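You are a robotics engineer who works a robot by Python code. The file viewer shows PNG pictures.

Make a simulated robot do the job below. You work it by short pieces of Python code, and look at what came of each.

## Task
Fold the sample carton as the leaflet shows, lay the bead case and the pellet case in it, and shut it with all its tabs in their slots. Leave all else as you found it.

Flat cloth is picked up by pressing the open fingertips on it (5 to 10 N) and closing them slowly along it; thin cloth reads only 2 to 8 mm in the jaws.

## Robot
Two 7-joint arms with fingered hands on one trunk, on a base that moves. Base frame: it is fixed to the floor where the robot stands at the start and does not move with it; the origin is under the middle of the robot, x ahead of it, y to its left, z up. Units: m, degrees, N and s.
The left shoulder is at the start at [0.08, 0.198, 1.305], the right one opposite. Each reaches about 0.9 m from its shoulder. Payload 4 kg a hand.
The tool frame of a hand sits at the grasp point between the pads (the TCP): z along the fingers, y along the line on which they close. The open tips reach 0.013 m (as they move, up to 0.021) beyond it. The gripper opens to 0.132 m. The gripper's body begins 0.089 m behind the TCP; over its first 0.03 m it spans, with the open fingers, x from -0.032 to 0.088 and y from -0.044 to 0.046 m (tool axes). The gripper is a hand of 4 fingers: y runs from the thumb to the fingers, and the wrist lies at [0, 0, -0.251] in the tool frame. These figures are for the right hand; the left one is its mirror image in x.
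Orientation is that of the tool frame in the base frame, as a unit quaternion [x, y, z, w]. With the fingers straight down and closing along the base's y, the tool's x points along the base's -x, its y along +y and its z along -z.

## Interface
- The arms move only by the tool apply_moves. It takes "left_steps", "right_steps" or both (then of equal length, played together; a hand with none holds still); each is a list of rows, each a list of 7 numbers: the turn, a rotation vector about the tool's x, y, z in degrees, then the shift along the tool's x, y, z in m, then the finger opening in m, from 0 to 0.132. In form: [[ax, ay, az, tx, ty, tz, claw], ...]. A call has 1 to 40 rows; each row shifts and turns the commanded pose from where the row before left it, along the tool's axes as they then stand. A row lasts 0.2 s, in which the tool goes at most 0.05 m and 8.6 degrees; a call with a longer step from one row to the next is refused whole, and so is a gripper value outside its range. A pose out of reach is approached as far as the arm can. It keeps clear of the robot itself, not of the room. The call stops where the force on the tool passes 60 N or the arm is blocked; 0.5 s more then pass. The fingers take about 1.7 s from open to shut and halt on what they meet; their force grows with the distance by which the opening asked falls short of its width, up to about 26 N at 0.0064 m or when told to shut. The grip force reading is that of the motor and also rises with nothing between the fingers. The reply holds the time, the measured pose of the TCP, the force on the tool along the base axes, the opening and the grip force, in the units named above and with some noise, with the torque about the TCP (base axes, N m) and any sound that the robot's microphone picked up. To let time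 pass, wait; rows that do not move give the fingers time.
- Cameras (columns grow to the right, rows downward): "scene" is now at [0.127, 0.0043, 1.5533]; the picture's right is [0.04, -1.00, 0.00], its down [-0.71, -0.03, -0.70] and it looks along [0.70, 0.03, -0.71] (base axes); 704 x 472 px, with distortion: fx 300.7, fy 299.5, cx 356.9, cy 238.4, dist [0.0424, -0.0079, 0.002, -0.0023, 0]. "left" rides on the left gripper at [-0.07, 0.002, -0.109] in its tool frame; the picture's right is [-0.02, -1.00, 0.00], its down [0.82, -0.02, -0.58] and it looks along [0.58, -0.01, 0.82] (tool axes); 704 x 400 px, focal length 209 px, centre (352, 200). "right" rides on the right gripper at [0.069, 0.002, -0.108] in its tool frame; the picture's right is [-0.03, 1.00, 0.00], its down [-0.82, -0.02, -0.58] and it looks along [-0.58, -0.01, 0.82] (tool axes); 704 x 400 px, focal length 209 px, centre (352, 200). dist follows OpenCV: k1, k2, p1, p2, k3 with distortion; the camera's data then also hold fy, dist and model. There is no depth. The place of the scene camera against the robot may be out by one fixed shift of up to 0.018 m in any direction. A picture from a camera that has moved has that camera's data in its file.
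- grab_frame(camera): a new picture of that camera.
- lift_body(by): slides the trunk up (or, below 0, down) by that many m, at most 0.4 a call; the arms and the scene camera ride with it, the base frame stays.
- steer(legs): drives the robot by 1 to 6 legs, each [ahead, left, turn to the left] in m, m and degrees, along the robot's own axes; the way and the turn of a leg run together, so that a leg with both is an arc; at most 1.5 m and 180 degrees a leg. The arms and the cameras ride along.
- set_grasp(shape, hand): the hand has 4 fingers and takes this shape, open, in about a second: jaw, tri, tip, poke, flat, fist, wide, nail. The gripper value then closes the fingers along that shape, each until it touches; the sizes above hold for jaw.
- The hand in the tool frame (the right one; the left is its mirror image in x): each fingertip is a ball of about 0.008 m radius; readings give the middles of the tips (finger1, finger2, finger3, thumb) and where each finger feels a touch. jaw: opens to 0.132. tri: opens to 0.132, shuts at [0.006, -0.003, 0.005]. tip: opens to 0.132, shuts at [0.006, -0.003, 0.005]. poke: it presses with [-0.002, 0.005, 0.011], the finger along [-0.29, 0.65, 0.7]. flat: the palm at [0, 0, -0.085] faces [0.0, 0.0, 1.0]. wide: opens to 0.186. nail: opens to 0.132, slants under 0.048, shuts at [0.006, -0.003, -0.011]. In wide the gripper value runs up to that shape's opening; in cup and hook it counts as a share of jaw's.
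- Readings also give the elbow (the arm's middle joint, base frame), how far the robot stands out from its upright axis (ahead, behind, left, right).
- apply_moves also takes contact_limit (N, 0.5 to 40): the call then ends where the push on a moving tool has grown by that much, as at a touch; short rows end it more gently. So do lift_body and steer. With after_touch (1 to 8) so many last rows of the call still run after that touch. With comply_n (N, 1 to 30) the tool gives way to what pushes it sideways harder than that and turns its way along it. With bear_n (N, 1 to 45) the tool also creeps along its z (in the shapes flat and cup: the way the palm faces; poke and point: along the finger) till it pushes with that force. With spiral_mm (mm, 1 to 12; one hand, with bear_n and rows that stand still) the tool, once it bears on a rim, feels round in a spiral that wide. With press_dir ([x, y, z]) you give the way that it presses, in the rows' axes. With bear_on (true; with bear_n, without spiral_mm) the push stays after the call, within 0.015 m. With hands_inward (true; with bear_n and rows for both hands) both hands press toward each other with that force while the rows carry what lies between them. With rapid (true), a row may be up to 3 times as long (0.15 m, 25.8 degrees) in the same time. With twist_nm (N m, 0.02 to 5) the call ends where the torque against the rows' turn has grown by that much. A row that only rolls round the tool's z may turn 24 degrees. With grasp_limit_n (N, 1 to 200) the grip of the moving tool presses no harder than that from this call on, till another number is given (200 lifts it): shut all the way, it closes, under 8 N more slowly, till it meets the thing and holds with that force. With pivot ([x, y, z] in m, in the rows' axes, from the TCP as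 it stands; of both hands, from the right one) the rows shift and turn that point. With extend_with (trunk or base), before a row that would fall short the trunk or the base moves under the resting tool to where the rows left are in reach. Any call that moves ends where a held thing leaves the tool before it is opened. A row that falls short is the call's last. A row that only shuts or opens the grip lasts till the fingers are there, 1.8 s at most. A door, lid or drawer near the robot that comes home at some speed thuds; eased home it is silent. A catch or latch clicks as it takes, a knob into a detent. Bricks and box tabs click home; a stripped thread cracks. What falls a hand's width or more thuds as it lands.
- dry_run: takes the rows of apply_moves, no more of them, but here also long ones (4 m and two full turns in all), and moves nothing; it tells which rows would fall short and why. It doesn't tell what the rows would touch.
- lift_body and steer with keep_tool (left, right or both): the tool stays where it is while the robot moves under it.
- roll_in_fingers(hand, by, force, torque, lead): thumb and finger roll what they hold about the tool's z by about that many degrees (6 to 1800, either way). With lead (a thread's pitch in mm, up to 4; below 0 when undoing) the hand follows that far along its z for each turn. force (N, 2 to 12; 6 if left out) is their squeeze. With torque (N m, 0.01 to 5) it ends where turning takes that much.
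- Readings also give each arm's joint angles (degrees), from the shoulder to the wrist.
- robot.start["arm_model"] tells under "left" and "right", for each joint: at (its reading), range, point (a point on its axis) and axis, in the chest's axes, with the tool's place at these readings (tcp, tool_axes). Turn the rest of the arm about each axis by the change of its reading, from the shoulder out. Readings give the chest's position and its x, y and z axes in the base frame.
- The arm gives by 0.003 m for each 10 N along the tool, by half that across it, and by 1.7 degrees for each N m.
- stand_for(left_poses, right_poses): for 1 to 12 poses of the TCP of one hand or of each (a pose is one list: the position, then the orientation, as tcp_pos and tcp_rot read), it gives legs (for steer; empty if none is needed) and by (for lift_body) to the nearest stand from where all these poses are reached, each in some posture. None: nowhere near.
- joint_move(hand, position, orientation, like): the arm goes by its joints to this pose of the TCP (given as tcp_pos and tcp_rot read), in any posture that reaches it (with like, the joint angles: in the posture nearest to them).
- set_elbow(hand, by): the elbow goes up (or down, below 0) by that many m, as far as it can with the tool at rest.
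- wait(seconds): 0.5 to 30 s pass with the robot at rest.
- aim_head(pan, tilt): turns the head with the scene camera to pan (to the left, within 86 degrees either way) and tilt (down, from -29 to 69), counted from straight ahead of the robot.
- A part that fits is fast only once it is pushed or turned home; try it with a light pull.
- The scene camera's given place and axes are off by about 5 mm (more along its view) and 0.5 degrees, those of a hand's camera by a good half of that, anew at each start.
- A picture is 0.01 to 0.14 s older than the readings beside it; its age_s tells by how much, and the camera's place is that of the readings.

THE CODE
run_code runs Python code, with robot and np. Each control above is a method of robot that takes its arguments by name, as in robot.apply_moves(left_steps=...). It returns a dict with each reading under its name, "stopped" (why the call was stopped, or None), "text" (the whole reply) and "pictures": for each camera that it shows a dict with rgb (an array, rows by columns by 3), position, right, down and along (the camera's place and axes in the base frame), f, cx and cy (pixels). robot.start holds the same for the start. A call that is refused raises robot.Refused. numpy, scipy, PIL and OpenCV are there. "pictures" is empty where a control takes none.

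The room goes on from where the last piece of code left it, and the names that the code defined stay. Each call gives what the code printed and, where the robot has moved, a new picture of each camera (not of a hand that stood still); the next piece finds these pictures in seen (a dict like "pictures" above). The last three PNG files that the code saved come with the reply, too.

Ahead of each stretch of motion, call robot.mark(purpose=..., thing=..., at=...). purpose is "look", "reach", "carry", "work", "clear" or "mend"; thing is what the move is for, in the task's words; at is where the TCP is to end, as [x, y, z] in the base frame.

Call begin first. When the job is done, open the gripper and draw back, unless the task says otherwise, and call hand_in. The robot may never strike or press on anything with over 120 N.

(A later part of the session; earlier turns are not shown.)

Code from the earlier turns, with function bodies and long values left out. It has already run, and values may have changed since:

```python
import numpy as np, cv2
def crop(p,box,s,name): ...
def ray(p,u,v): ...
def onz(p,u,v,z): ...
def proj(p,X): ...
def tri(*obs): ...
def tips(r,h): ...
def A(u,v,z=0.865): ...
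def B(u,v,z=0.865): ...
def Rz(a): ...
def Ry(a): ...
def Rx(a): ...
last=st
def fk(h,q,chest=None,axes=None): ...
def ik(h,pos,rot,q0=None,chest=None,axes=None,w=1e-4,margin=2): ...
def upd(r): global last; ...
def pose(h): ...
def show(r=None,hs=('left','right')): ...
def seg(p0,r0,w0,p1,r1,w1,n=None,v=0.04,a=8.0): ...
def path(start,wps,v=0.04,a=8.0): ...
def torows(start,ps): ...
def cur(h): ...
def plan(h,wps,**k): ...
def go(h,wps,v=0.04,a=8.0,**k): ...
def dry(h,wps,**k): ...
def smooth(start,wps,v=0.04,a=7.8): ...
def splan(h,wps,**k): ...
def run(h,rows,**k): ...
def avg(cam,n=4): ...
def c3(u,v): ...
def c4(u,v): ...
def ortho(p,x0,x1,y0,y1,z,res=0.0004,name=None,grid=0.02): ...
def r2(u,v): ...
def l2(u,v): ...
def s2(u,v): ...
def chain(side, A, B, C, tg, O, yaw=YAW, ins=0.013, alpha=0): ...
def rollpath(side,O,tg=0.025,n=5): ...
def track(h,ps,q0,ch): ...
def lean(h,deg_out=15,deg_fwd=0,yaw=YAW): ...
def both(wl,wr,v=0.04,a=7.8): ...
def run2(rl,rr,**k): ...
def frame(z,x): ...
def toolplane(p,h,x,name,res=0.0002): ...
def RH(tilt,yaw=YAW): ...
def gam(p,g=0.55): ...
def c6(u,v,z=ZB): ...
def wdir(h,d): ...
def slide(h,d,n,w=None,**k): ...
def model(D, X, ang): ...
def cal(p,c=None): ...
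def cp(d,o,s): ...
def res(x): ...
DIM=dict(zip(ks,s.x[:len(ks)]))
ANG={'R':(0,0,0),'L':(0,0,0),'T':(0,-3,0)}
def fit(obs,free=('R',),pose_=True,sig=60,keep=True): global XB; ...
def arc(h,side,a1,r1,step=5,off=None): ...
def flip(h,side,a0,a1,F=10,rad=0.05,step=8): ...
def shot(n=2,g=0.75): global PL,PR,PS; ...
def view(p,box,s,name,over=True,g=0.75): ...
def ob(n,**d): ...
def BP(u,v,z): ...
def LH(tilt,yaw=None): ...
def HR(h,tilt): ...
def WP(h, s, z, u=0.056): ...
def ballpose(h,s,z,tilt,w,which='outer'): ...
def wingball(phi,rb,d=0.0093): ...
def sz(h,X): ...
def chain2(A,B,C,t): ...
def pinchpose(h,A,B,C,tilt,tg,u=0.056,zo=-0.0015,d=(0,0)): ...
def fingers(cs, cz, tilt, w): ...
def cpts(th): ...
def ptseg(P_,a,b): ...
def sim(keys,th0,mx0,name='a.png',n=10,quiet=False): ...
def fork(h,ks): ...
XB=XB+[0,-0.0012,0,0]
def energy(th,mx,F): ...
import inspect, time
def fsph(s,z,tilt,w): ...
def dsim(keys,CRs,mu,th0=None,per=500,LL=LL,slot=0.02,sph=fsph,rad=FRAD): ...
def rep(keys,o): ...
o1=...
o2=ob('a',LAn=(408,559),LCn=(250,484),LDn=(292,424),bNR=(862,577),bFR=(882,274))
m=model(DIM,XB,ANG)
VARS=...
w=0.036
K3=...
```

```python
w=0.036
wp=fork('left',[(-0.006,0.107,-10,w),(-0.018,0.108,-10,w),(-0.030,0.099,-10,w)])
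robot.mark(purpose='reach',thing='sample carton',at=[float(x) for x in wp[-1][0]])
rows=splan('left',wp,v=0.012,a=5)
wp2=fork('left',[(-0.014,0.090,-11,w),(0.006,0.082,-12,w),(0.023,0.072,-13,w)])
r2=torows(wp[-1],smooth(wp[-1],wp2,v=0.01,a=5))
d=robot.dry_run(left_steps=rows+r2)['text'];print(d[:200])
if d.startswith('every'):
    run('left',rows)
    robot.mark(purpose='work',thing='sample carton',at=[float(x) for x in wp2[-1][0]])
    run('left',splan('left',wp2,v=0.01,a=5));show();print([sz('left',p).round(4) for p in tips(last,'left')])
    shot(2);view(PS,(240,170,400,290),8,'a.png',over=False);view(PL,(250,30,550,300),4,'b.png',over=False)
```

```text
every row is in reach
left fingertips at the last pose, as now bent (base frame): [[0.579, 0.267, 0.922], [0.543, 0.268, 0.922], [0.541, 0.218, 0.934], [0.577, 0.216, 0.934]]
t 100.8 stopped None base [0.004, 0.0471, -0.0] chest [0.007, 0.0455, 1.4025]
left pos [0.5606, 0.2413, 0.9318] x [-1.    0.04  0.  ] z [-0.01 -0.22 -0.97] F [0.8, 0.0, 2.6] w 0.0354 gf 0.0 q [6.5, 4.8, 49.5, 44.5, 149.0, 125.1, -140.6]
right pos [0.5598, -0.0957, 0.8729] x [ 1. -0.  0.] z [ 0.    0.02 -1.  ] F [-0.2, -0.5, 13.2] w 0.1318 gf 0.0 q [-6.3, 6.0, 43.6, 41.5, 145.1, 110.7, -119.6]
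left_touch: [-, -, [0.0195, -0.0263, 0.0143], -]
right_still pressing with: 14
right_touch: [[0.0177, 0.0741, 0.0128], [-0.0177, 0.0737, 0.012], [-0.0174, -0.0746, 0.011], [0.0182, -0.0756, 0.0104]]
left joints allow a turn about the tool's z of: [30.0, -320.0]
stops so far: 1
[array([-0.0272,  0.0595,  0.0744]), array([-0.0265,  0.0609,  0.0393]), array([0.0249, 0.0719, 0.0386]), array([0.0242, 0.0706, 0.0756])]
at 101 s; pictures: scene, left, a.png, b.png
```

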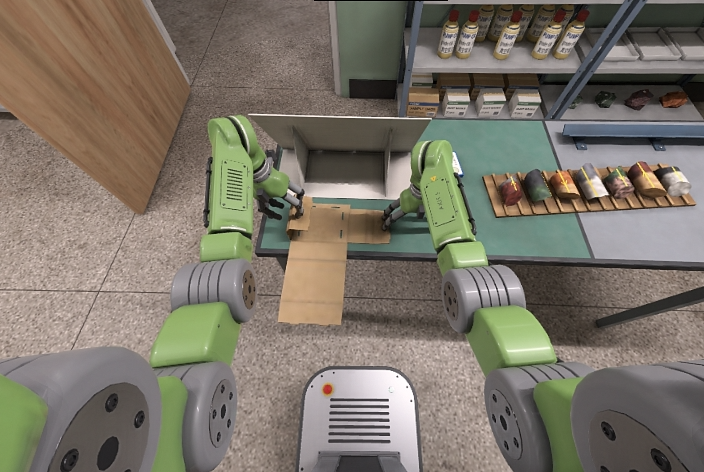

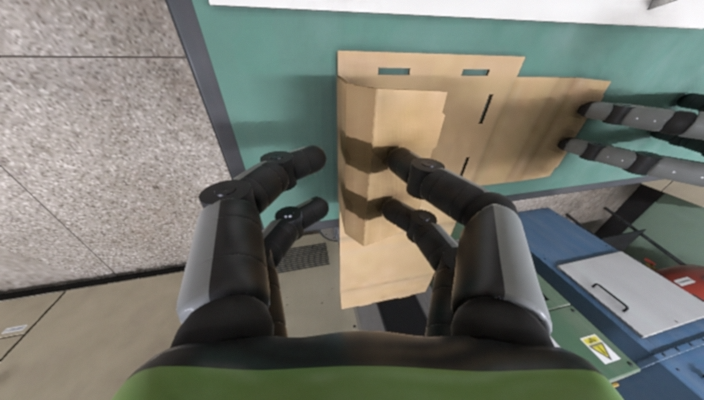

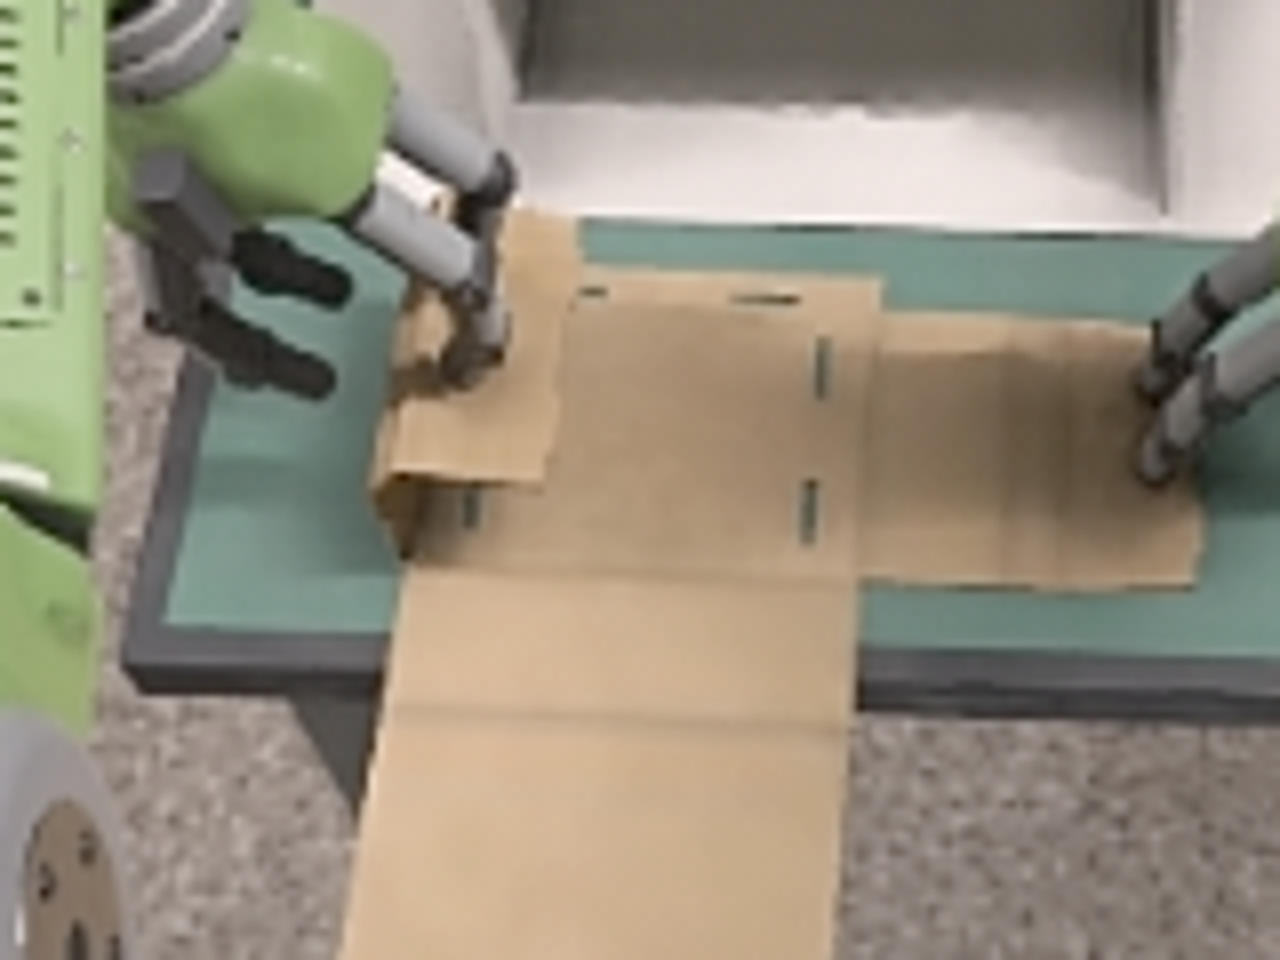

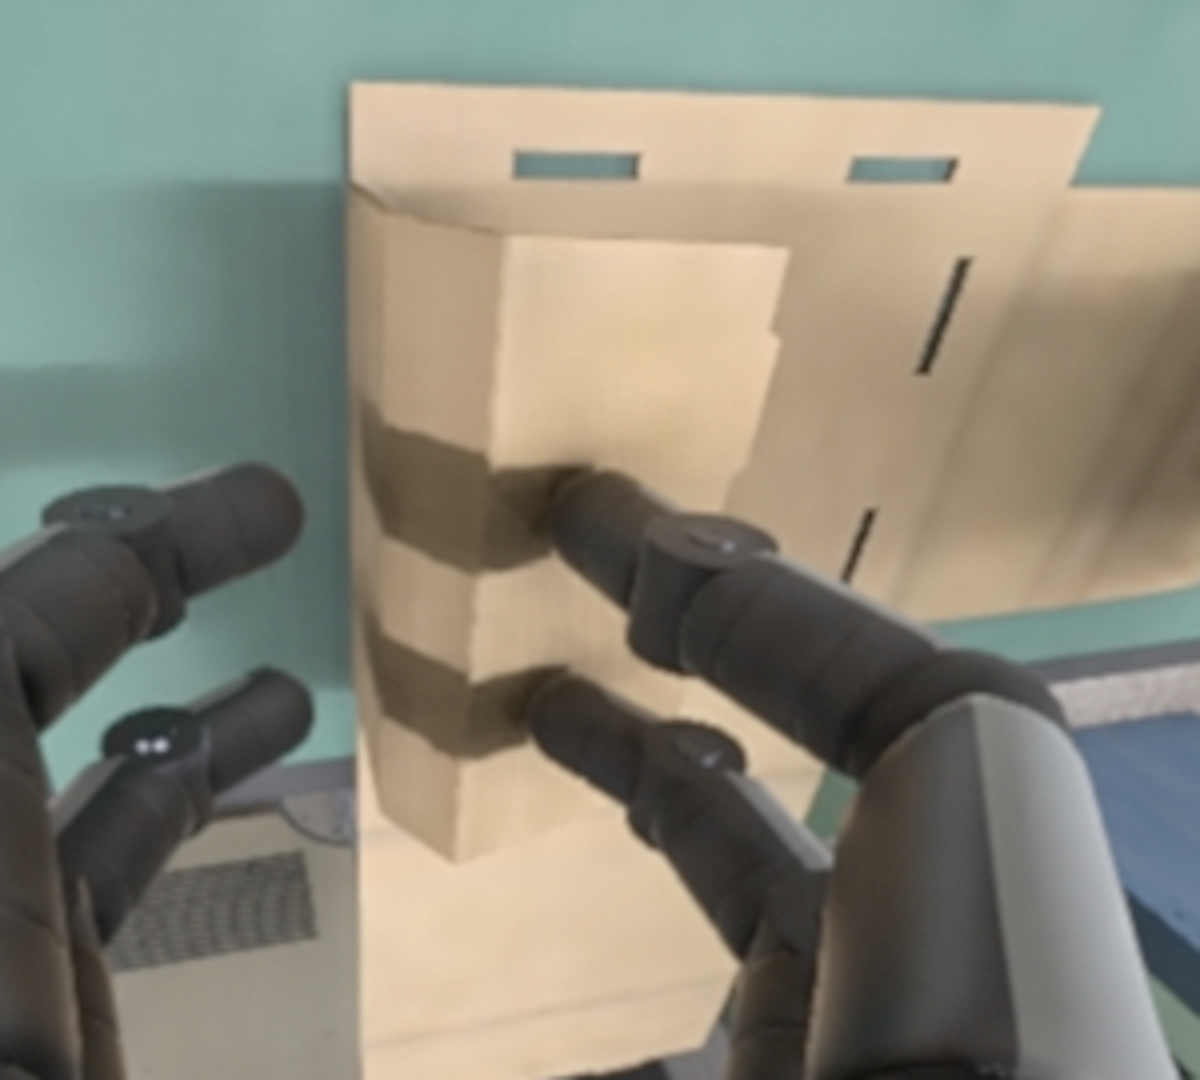

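```python
o1=ob('b',bFL=(351,82),bFR=(1101,106),LAf=(351,183),LBf=(387,212),LCf=(503,235),LDf=(790,248),LCn=(458,861),LBn=(381,815),LT3=(779,338),RS3=(964,259),RS2=(922,374))
o2=ob('a',LAn=(408,559),LBn=(373,495),LCn=(392,472),LDn=(543,479),LDf=(580,216),bNR=(862,577),bFR=(882,277))
fit([o1,o2],free=('L',))
m=model(DIM,XB,ANG);print({k:sz('left',m[k]).round(4) for k in ['LBf','LCf','LT3']})
view(PL,(250,30,550,300),4,'b.png')
```

```text
pose [ 0.4972  0.0835 -2.2916  0.8622] {'L': array([85.6, 41.4, 64.1])} rms 0.48
{'LBf': array([-0.0037,  0.0492,  0.1126]), 'LCf': array([0.0085, 0.0654, 0.1126]), 'LT3': array([0.057 , 0.0559, 0.0965])}
at 101 s; pictures: b.png
```

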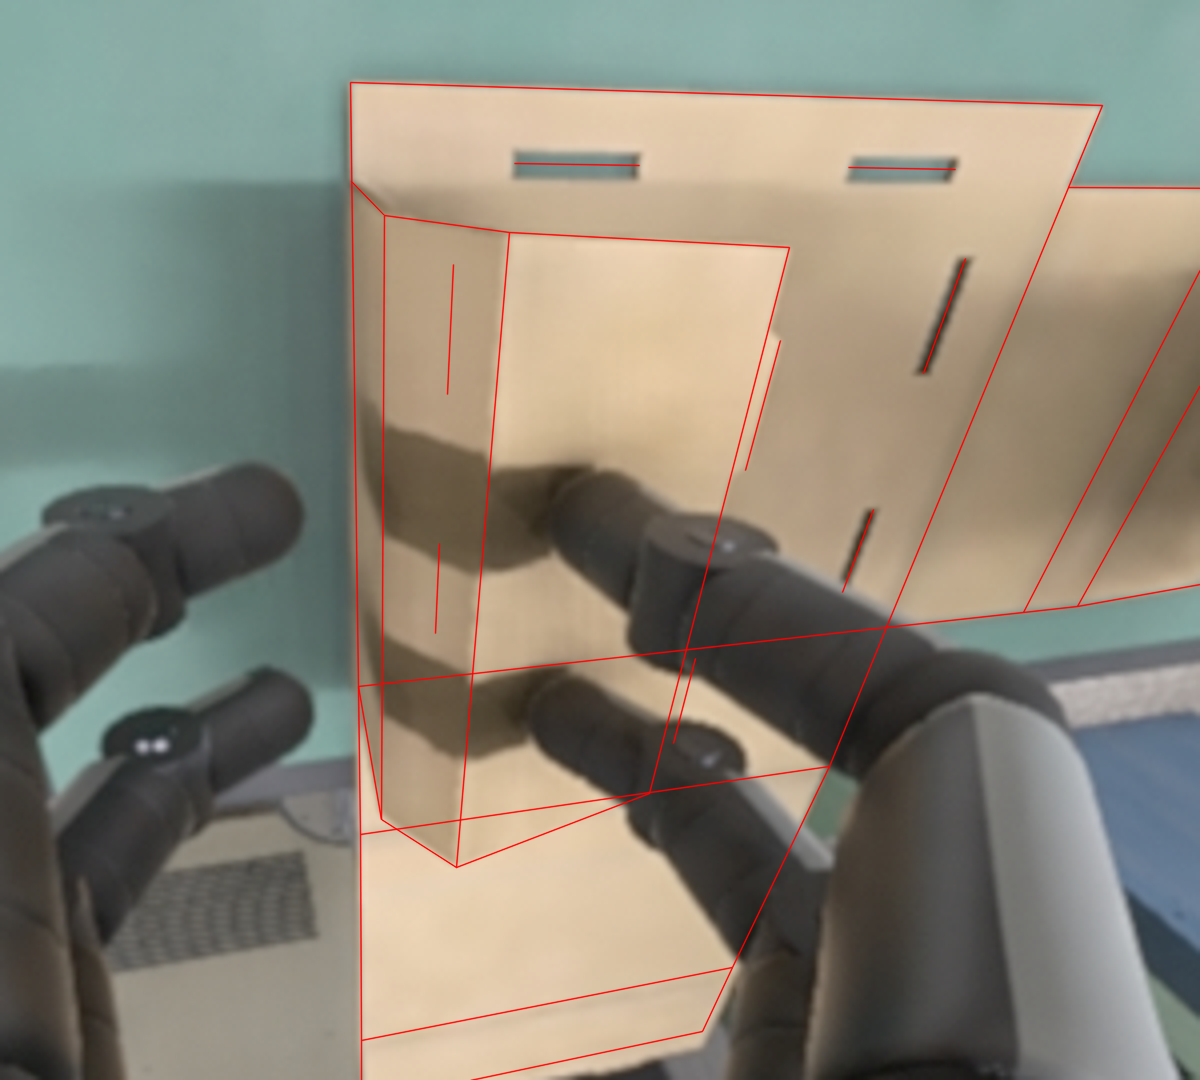

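```python
rng=np.random.default_rng(0);N=400
def samp(N):
    return np.stack([np.c_[np.full(N,44.),rng.uniform(110,170,N),rng.uniform(0.03,0.15,N)],np.c_[np.full(N,21.5),rng.uniform(45,75,N),rng.uniform(0.06,0.16,N)],np.c_[np.full(N,57.),rng.uniform(80,115,N),rng.uniform(0.06,0.18,N)]],1),rng.uniform(0.05,0.5,N)
CRs,mus=samp(N);w=0.036
Kd=[(-0.030,0.099,-10,w),(-0.014,0.090,-11,w),(0.006,0.082,-12,w),(0.0245,0.0712,-13,w)]
t0=time.time();o=dsim(Kd,CRs,mus,per=400);print(time.time()-t0)
e=np.linalg.norm(o[-1][0]-[85.6,41.4,64.1],axis=1);idx=np.argsort(e)[:12]
for i in idx: print(e[i].round(1),o[-1][0][i].round(0),CRs[i,:,1].round(0),CRs[i,:,2].round(3),mus[i].round(2),o[-1][3][i].round(1))
```

```text
13.71629786491394
1.8 [84. 40. 64.] [137.  62.  80.] [0.052 0.106 0.114] 0.11 [-0.3 -2. ]
2.0 [86. 39. 64.] [145.  70. 103.] [0.049 0.111 0.163] 0.05 [-0.2 -1.7]
2.2 [85. 39. 63.] [145.  51.  80.] [0.041 0.106 0.171] 0.24 [-0.7 -2.8]
2.4 [83. 41. 64.] [162.  59.  86.] [0.048 0.092 0.131] 0.18 [-0.4 -1.9]
2.4 [84. 41. 63.] [157.  70.  81.] [0.073 0.153 0.176] 0.16 [-0.4 -2.4]
3.4 [85. 39. 66.] [160.  54.  87.] [0.075 0.113 0.142] 0.12 [-0.4 -2.4]
3.6 [82. 41. 65.] [161.  71.  81.] [0.085 0.14  0.123] 0.1 [-0.2 -2. ]
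3.7 [87. 38. 64.] [160.  52.  88.] [0.054 0.117 0.18 ] 0.19 [-0.7 -2.8]
3.9 [82. 42. 64.] [167.  46.  90.] [0.053 0.061 0.167] 0.22 [-0.4 -1.9]
4.0 [83. 43. 61.] [150.  57.  82.] [0.046 0.068 0.164] 0.14 [-0.2 -1.6]
4.7 [82. 40. 67.] [167.  66.  91.] [0.044 0.126 0.136] 0.25 [-0.4 -1.9]
4.8 [81. 42. 66.] [166.  68. 112.] [0.039 0.06  0.12 ] 0.07 [-0.1 -0.9]
at 101 s; pictures: none, as the robot has not moved
```

```python
PC,PM=CRs[idx[[0,2,3,4,7,10]]],mus[idx[[0,2,3,4,7,10]]]
def rep2(keys,o,i0=0):
    for k,(th,tip,tt,Fi,Fo) in list(zip(keys,o))[i0:]:
        f=lambda x:'%3.0f..%3.0f'%(x.min(),x.max())
        print(np.round(k,3).tolist(),'A',f(th[:,0]),'B',f(th[:,1]),'C',f(th[:,2]),'t',f(tt*1e3),'tip s',f(tip[:,0]*1e3),'z',f(tip[:,1]*1e3),'Fi',f(np.linalg.norm(Fi,axis=1)),'Fo',f(np.linalg.norm(Fo,axis=1)))
for Kc in ([(0.036,0.060,-14,w),(0.042,0.046,-9,w),(0.044,0.032,0,w),(0.042,0.021,13,w),(0.036,0.014,26,w),(0.028,0.012,37,w)],
           [(0.040,0.060,-14,w),(0.050,0.045,-9,w),(0.052,0.030,0,w),(0.047,0.019,13,w),(0.038,0.014,26,w),(0.028,0.012,37,w)],
           [(0.040,0.060,-10,w),(0.050,0.045,-3,w),(0.052,0.030,8,w),(0.047,0.019,18,w),(0.038,0.014,26,w),(0.028,0.012,30,w)]):
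    K=Kd+Kc;rep2(K,dsim(K,PC,PM),3);print()
```

```text
[0.024, 0.071, -13.0, 0.036] A  83.. 87 B  38.. 41 C  63.. 66 t  14.. 19 tip s  53.. 58 z  57.. 58 Fi   2..  3 Fo   0..  0
[0.036, 0.06, -14.0, 0.036] A  91.. 97 B  49.. 52 C  64.. 69 t  11.. 17 tip s  60.. 64 z  33.. 37 Fi   3..  5 Fo   0..  0
[0.042, 0.046, -9.0, 0.036] A  90.. 96 B  60.. 67 C  67.. 76 t  17.. 26 tip s  53.. 57 z  17.. 24 Fi   3..  4 Fo   0..  0
[0.044, 0.032, 0.0, 0.036] A  92.. 93 B  66.. 76 C  70.. 82 t  28.. 32 tip s  45.. 48 z  10.. 13 Fi   3..  4 Fo   0..  1
[0.042, 0.021, 13.0, 0.036] A  91.. 91 B  73.. 85 C  72.. 85 t  35.. 39 tip s  38.. 40 z   4..  8 Fi   3..  4 Fo   0..  1
[0.036, 0.014, 26.0, 0.036] A  88.. 88 B  81.. 92 C  74.. 88 t  38.. 42 tip s  30.. 31 z   1..  5 Fi   3..  4 Fo   0..  1
[0.028, 0.012, 37.0, 0.036] A  84.. 84 B  87.. 95 C  81.. 92 t  38.. 41 tip s  21.. 23 z  -0..  2 Fi   3..  8 Fo   1..  3

[0.024, 0.071, -13.0, 0.036] A  83.. 87 B  38.. 41 C  63.. 66 t  14.. 19 tip s  53.. 58 z  57.. 58 Fi   2..  3 Fo   0..  0
[0.04, 0.06, -14.0, 0.036] A  97..102 B  44.. 47 C  63.. 68 t  11.. 16 tip s  65.. 69 z  34.. 36 Fi   3..  4 Fo   0..  0
[0.05, 0.045, -9.0, 0.036] A 102..112 B  55.. 58 C  64.. 70 t  10.. 22 tip s  63.. 67 z   8.. 19 Fi   3..  5 Fo   0..  1
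[0.052, 0.03, 0.0, 0.036] A 107..108 B  62.. 69 C  68.. 78 t  22.. 25 tip s  54.. 56 z   2..  4 Fi   3..  4 Fo   0..  1
[0.047, 0.019, 13.0, 0.036] A 100..101 B  69.. 79 C  72.. 84 t  33.. 36 tip s  43.. 45 z   1..  4 Fi   3..  4 Fo   0..  1
[0.038, 0.014, 26.0, 0.036] A  90.. 91 B  79.. 90 C  75.. 87 t  38.. 41 tip s  32.. 34 z   1..  4 Fi   3..  5 Fo   0..  1
[0.028, 0.012, 37.0, 0.036] A  84.. 84 B  88.. 95 C  81.. 91 t  38.. 40 tip s  21.. 23 z  -0..  2 Fi   3..  8 Fo   1..  3

[0.024, 0.071, -13.0, 0.036] A  83.. 87 B  38.. 41 C  63.. 66 t  14.. 19 tip s  53.. 58 z  57.. 58 Fi   2..  3 Fo   0..  0
[0.04, 0.06, -10.0, 0.036] A  97..102 B  44.. 47 C  63.. 68 t  11.. 16 tip s  65.. 69 z  34.. 36 Fi   3..  4 Fo   0..  0
[0.05, 0.045, -3.0, 0.036] A 100..112 B  55.. 58 C  64.. 70 t  10.. 24 tip s  62.. 67 z   8.. 21 Fi   3..  5 Fo   0..  0
[0.052, 0.03, 8.0, 0.036] A 105..108 B  61.. 69 C  68.. 78 t  23.. 27 tip s  54.. 56 z   3..  7 Fi   3..  4 Fo   0..  1
[0.047, 0.019, 18.0, 0.036] A 101..102 B  69.. 79 C  72.. 84 t  33.. 35 tip s  43.. 45 z   1..  3 Fi   3..  5 Fo   0..  1
[0.038, 0.014, 26.0, 0.036] A  90.. 91 B  79.. 90 C  75.. 87 t  38.. 41 tip s  32.. 34 z   1..  4 Fi   3..  5 Fo   0..  1
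[0.028, 0.012, 30.0, 0.036] A  80.. 81 B  89.. 98 C  78.. 90 t  39.. 42 tip s  21.. 23 z   0..  3 Fi   3..  6 Fo   0..  1
at 101 s; pictures: none, as the robot has not moved
```

```python
wp2=fork('left',[(0.038,0.060,-13,w),(0.046,0.045,-8,w)])
robot.mark(purpose='work',thing='sample carton',at=[float(x) for x in wp2[-1][0]])
run('left',splan('left',wp2,v=0.008,a=4),contact_limit=9);show();print([sz('left',p).round(4) for p in tips(last,'left')])
shot(2);view(PS,(240,170,400,290),8,'a.png',over=False);view(PL,(250,30,550,300),4,'b.png',over=False)
```

```text
t 102.5 stopped None base [0.004, 0.0471, -0.0] chest [0.0072, 0.0447, 1.4024]
left pos [0.5586, 0.2194, 0.9101] x [-1.    0.04 -0.  ] z [-0.   -0.14 -0.99] F [1.1, -1.7, 2.6] w 0.0358 gf 0.2 q [1.5, 4.2, 46.8, 45.9, 147.5, 120.0, -133.9]
right pos [0.5599, -0.0955, 0.8732] x [1. 0. 0.] z [ 0.    0.01 -1.  ] F [-0.1, -0.4, 13.3] w 0.1316 gf 0.2 q [-6.4, 6.3, 43.5, 41.3, 144.8, 110.7, -119.5]
left_touch: [-, -, [0.0181, -0.0211, 0.0082], [-0.0184, -0.0211, 0.0078]]
right_still pressing with: 14
right_touch: [[0.0183, 0.0744, 0.0116], [-0.018, 0.0741, 0.0126], [-0.0189, -0.0761, 0.011], [0.0181, -0.0731, 0.011]]
left joints allow a turn about the tool's z of: [40.0, -310.0]
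stops so far: 1
[array([-0.0057,  0.04  ,  0.0738]), array([-0.0051,  0.0411,  0.0387]), array([0.0469, 0.0479, 0.0377]), array([0.0477, 0.046 , 0.0734])]
at 103 s; pictures: scene, left, a.png, b.png
```

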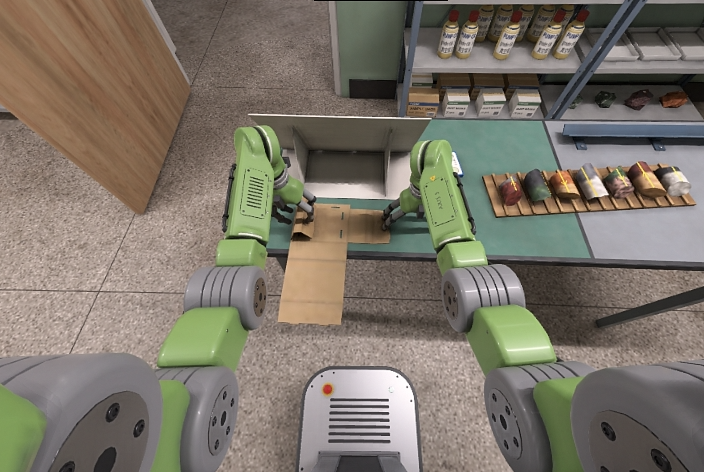

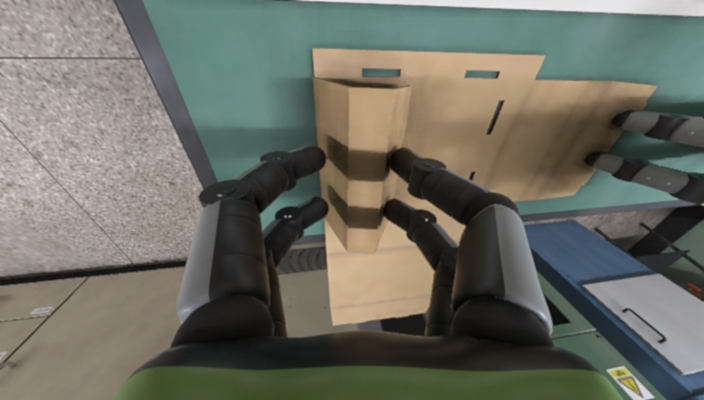

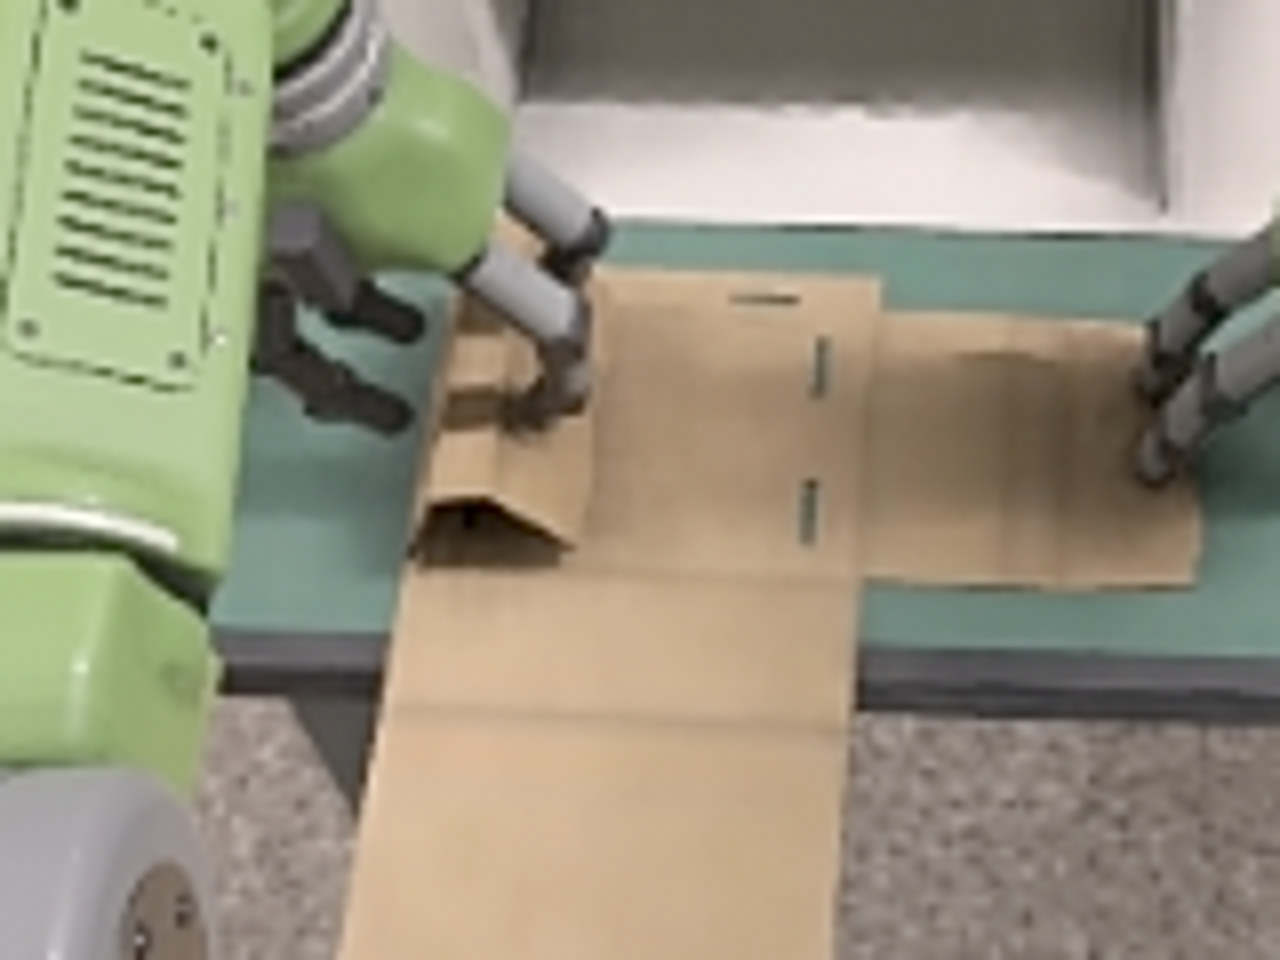

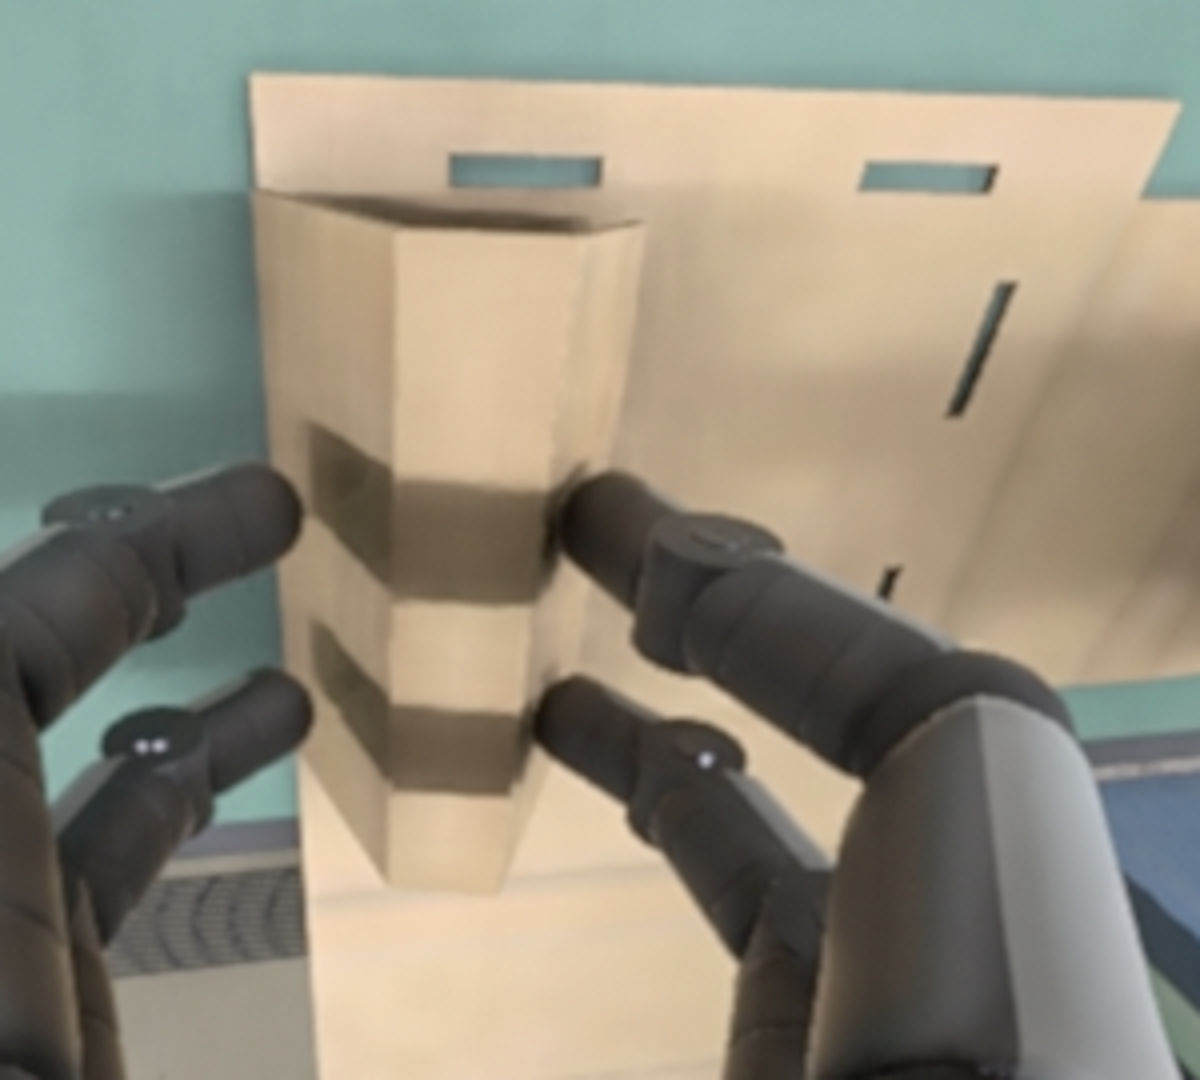

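```python
o1=ob('b',bFL=(251,72),bFR=(1181,102),LAf=(256,189),LBf=(397,226),LCf=(578,233),LDf=(644,220),LCn=(497,893),LBn=(386,884),RS3=(1007,284),RS2=(955,416))
o2=ob('a',LAn=(408,559),LBn=(426,503),LCn=(490,498),LDn=(577,546),bNR=(862,577),bFR=(882,277))
fit([o1,o2],free=('L',))
m=model(DIM,XB,ANG);print({k:sz('left',m[k]).round(4) for k in ['LBf','LCf','LT3']})
view(PL,(250,30,550,300),4,'b.png')
```

```text
pose [ 0.4962  0.0832 -2.5123  0.8622] {'L': array([109.7,  58.9,  69.9])} rms 0.36
{'LBf': array([0.0164, 0.0465, 0.1126]), 'LCf': array([0.0363, 0.0505, 0.1126]), 'LT3': array([0.0621, 0.0083, 0.0965])}
at 103 s; pictures: b.png
```

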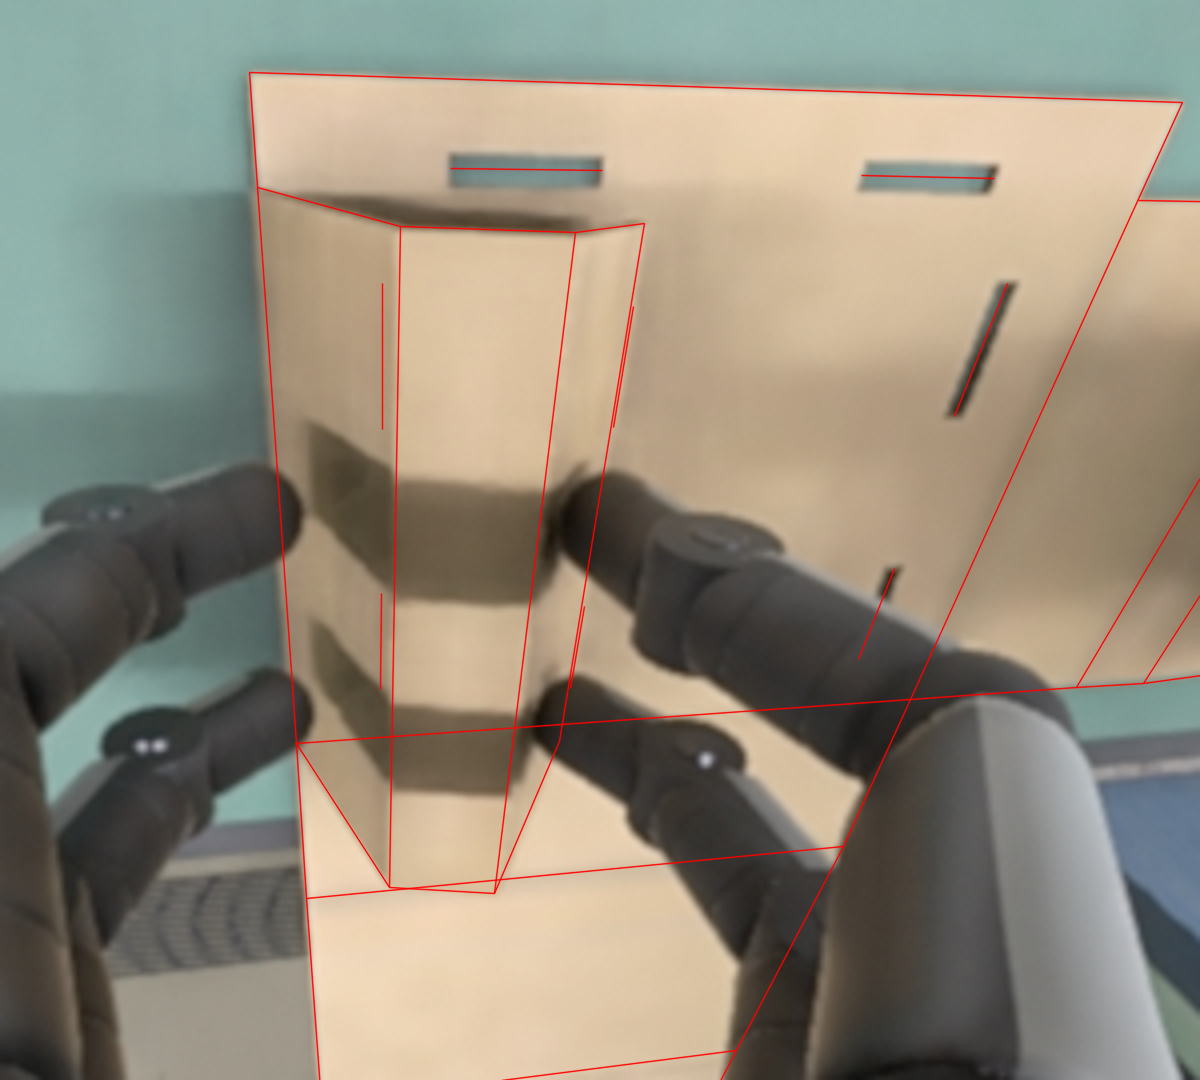

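```python
wp2=fork('left',[(0.052,0.032,2,w),(0.049,0.020,14,w),(0.039,0.0145,26,w)])
robot.mark(purpose='work',thing='sample carton',at=[float(x) for x in wp2[-1][0]])
run('left',splan('left',wp2,v=0.008,a=4),contact_limit=9);show();print([sz('left',p).round(4) for p in tips(last,'left')])
shot(2);view(PS,(240,170,400,290),8,'a.png',over=False);view(PL,(230,20,530,290),4,'b.png',over=False)
```

```text
t 105.6 stopped None base [0.004, 0.0471, -0.0] chest [0.0077, 0.0447, 1.4023]
left pos [0.5571, 0.2189, 0.8903] x [-1.    0.04  0.  ] z [ 0.02  0.44 -0.9 ] F [-0.1, -1.3, 0.8] w 0.0355 gf 0.1 q [-15.9, 9.5, 41.4, 37.8, 115.7, 116.5, -116.3]
right pos [0.5599, -0.0954, 0.8732] x [ 1. -0.  0.] z [ 0.    0.01 -1.  ] F [0.2, -0.6, 13.2] w 0.1321 gf 0.0 q [-6.4, 6.1, 43.6, 41.4, 144.9, 110.7, -119.5]
left_touch: [-, -, [0.017, -0.0205, 0.0089], [-0.0177, -0.0197, 0.0094]]
right_still pressing with: 14
right_touch: [[0.018, 0.0744, 0.0125], [-0.0179, 0.0734, 0.0123], [-0.0196, -0.0756, 0.0116], [0.0181, -0.0748, 0.0104]]
left joints allow a turn about the tool's z of: [60.0, -290.0]
stops so far: 1
[array([-0.0063,  0.0361,  0.0726]), array([-0.0049,  0.0368,  0.0375]), array([0.041 , 0.0133, 0.0371]), array([0.0411, 0.0114, 0.0734])]
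at 106 s; pictures: scene, left, a.png, b.png
```

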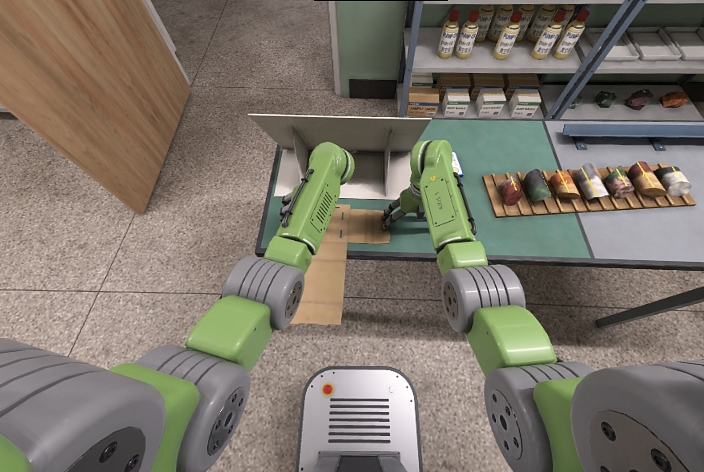

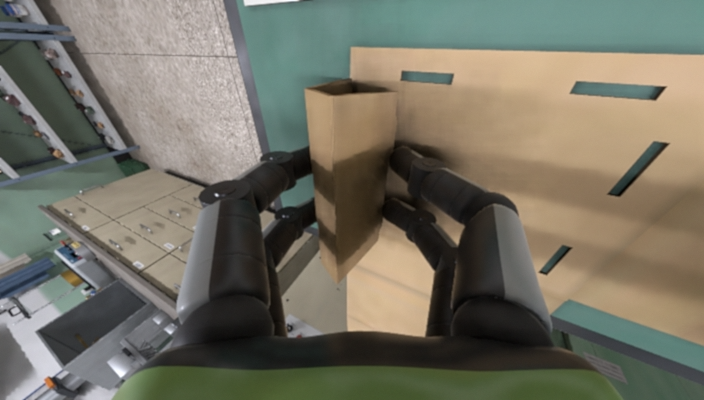

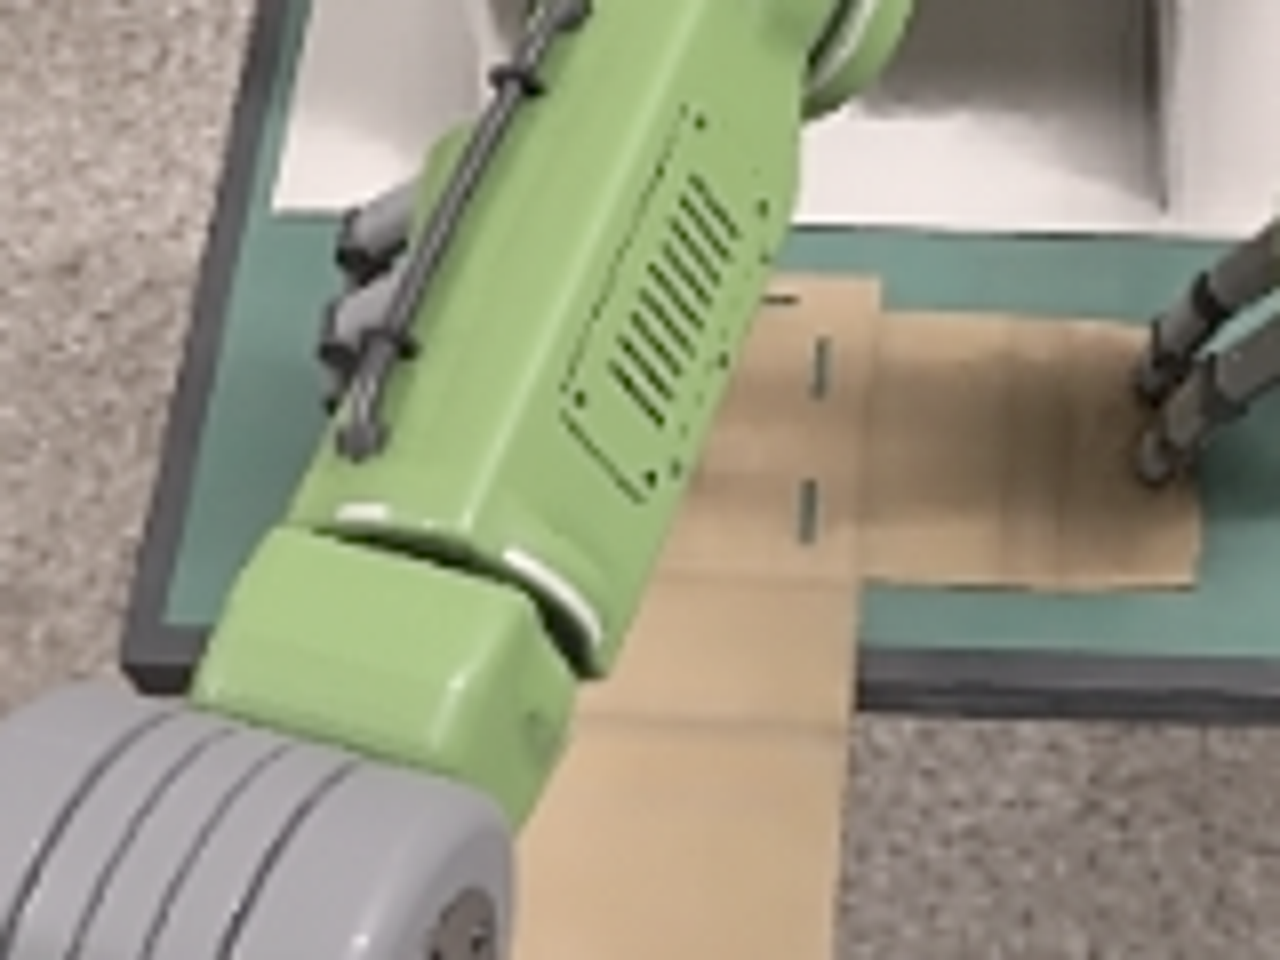

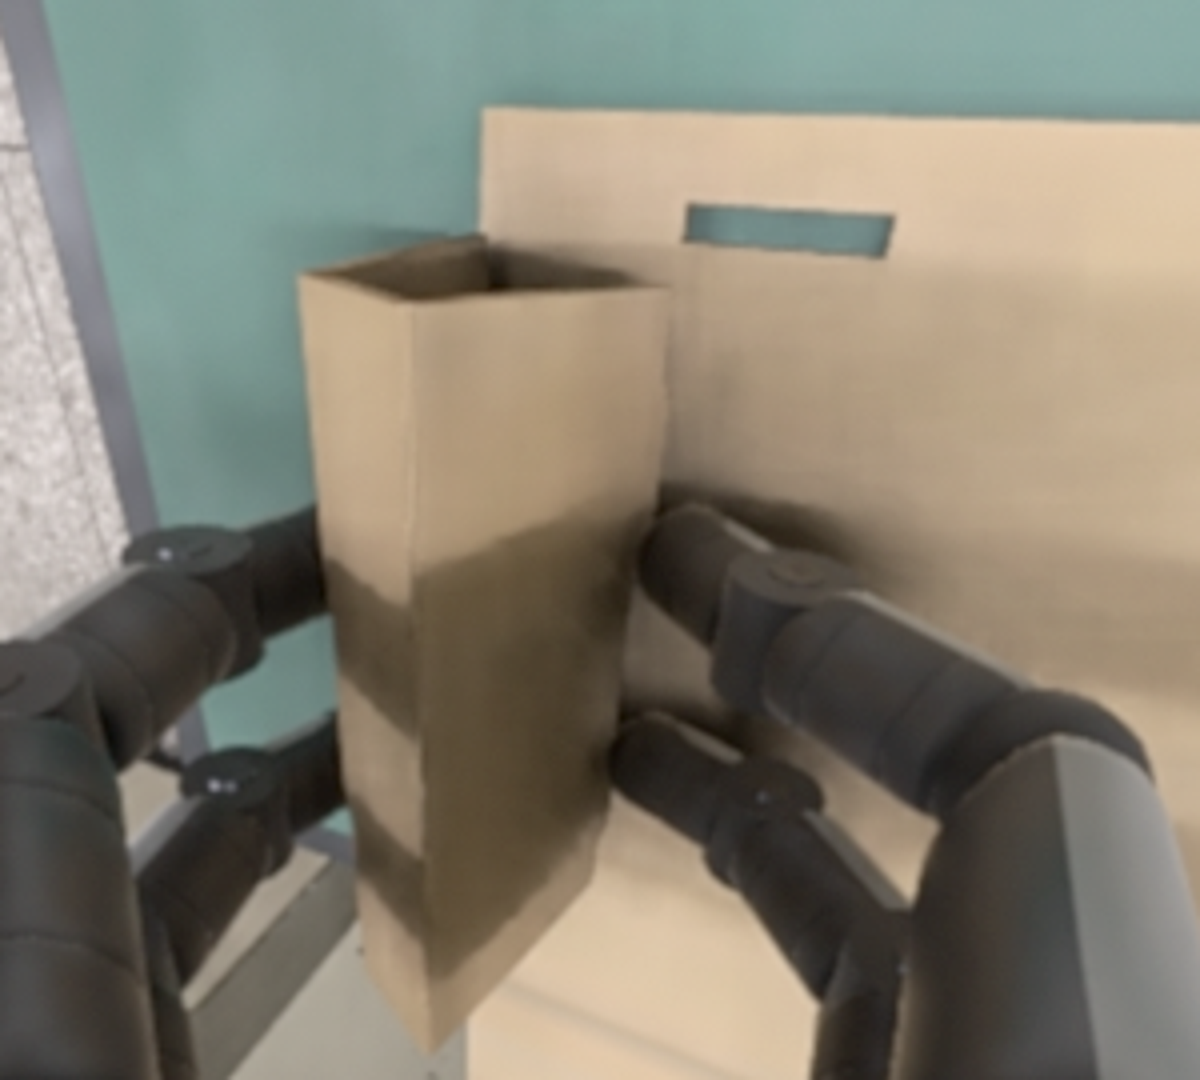

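```python
o1=ob('b',bFL=(482,108),LAf=(484,240),LBf=(300,274),LCf=(412,304),LDf=(669,288),LCn=(432,1052),LBn=(366,968),LDn=(590,884),LF0=(686,222),LF1=(891,236))
o3=ob('a',bNR=(862,577),bFR=(882,277))
fit([o1,o3],free=('L',))
m=model(DIM,XB,ANG);print({k:sz('left',m[k]).round(4) for k in ['LBf','LCf','LT3']})
view(PL,(230,20,530,290),4,'b.png')
view(PR,(0,0,352,300),3,'c.png')
```

```text
pose [ 0.4963  0.0846 -2.5136  0.8622] {'L': array([ 94.3,  62. , 100.9])} rms 0.63
{'LBf': array([0.0036, 0.0492, 0.1126]), 'LCf': array([0.0222, 0.0574, 0.1126]), 'LT3': array([0.0332, 0.0092, 0.0965])}
at 106 s; pictures: b.png, c.png
```

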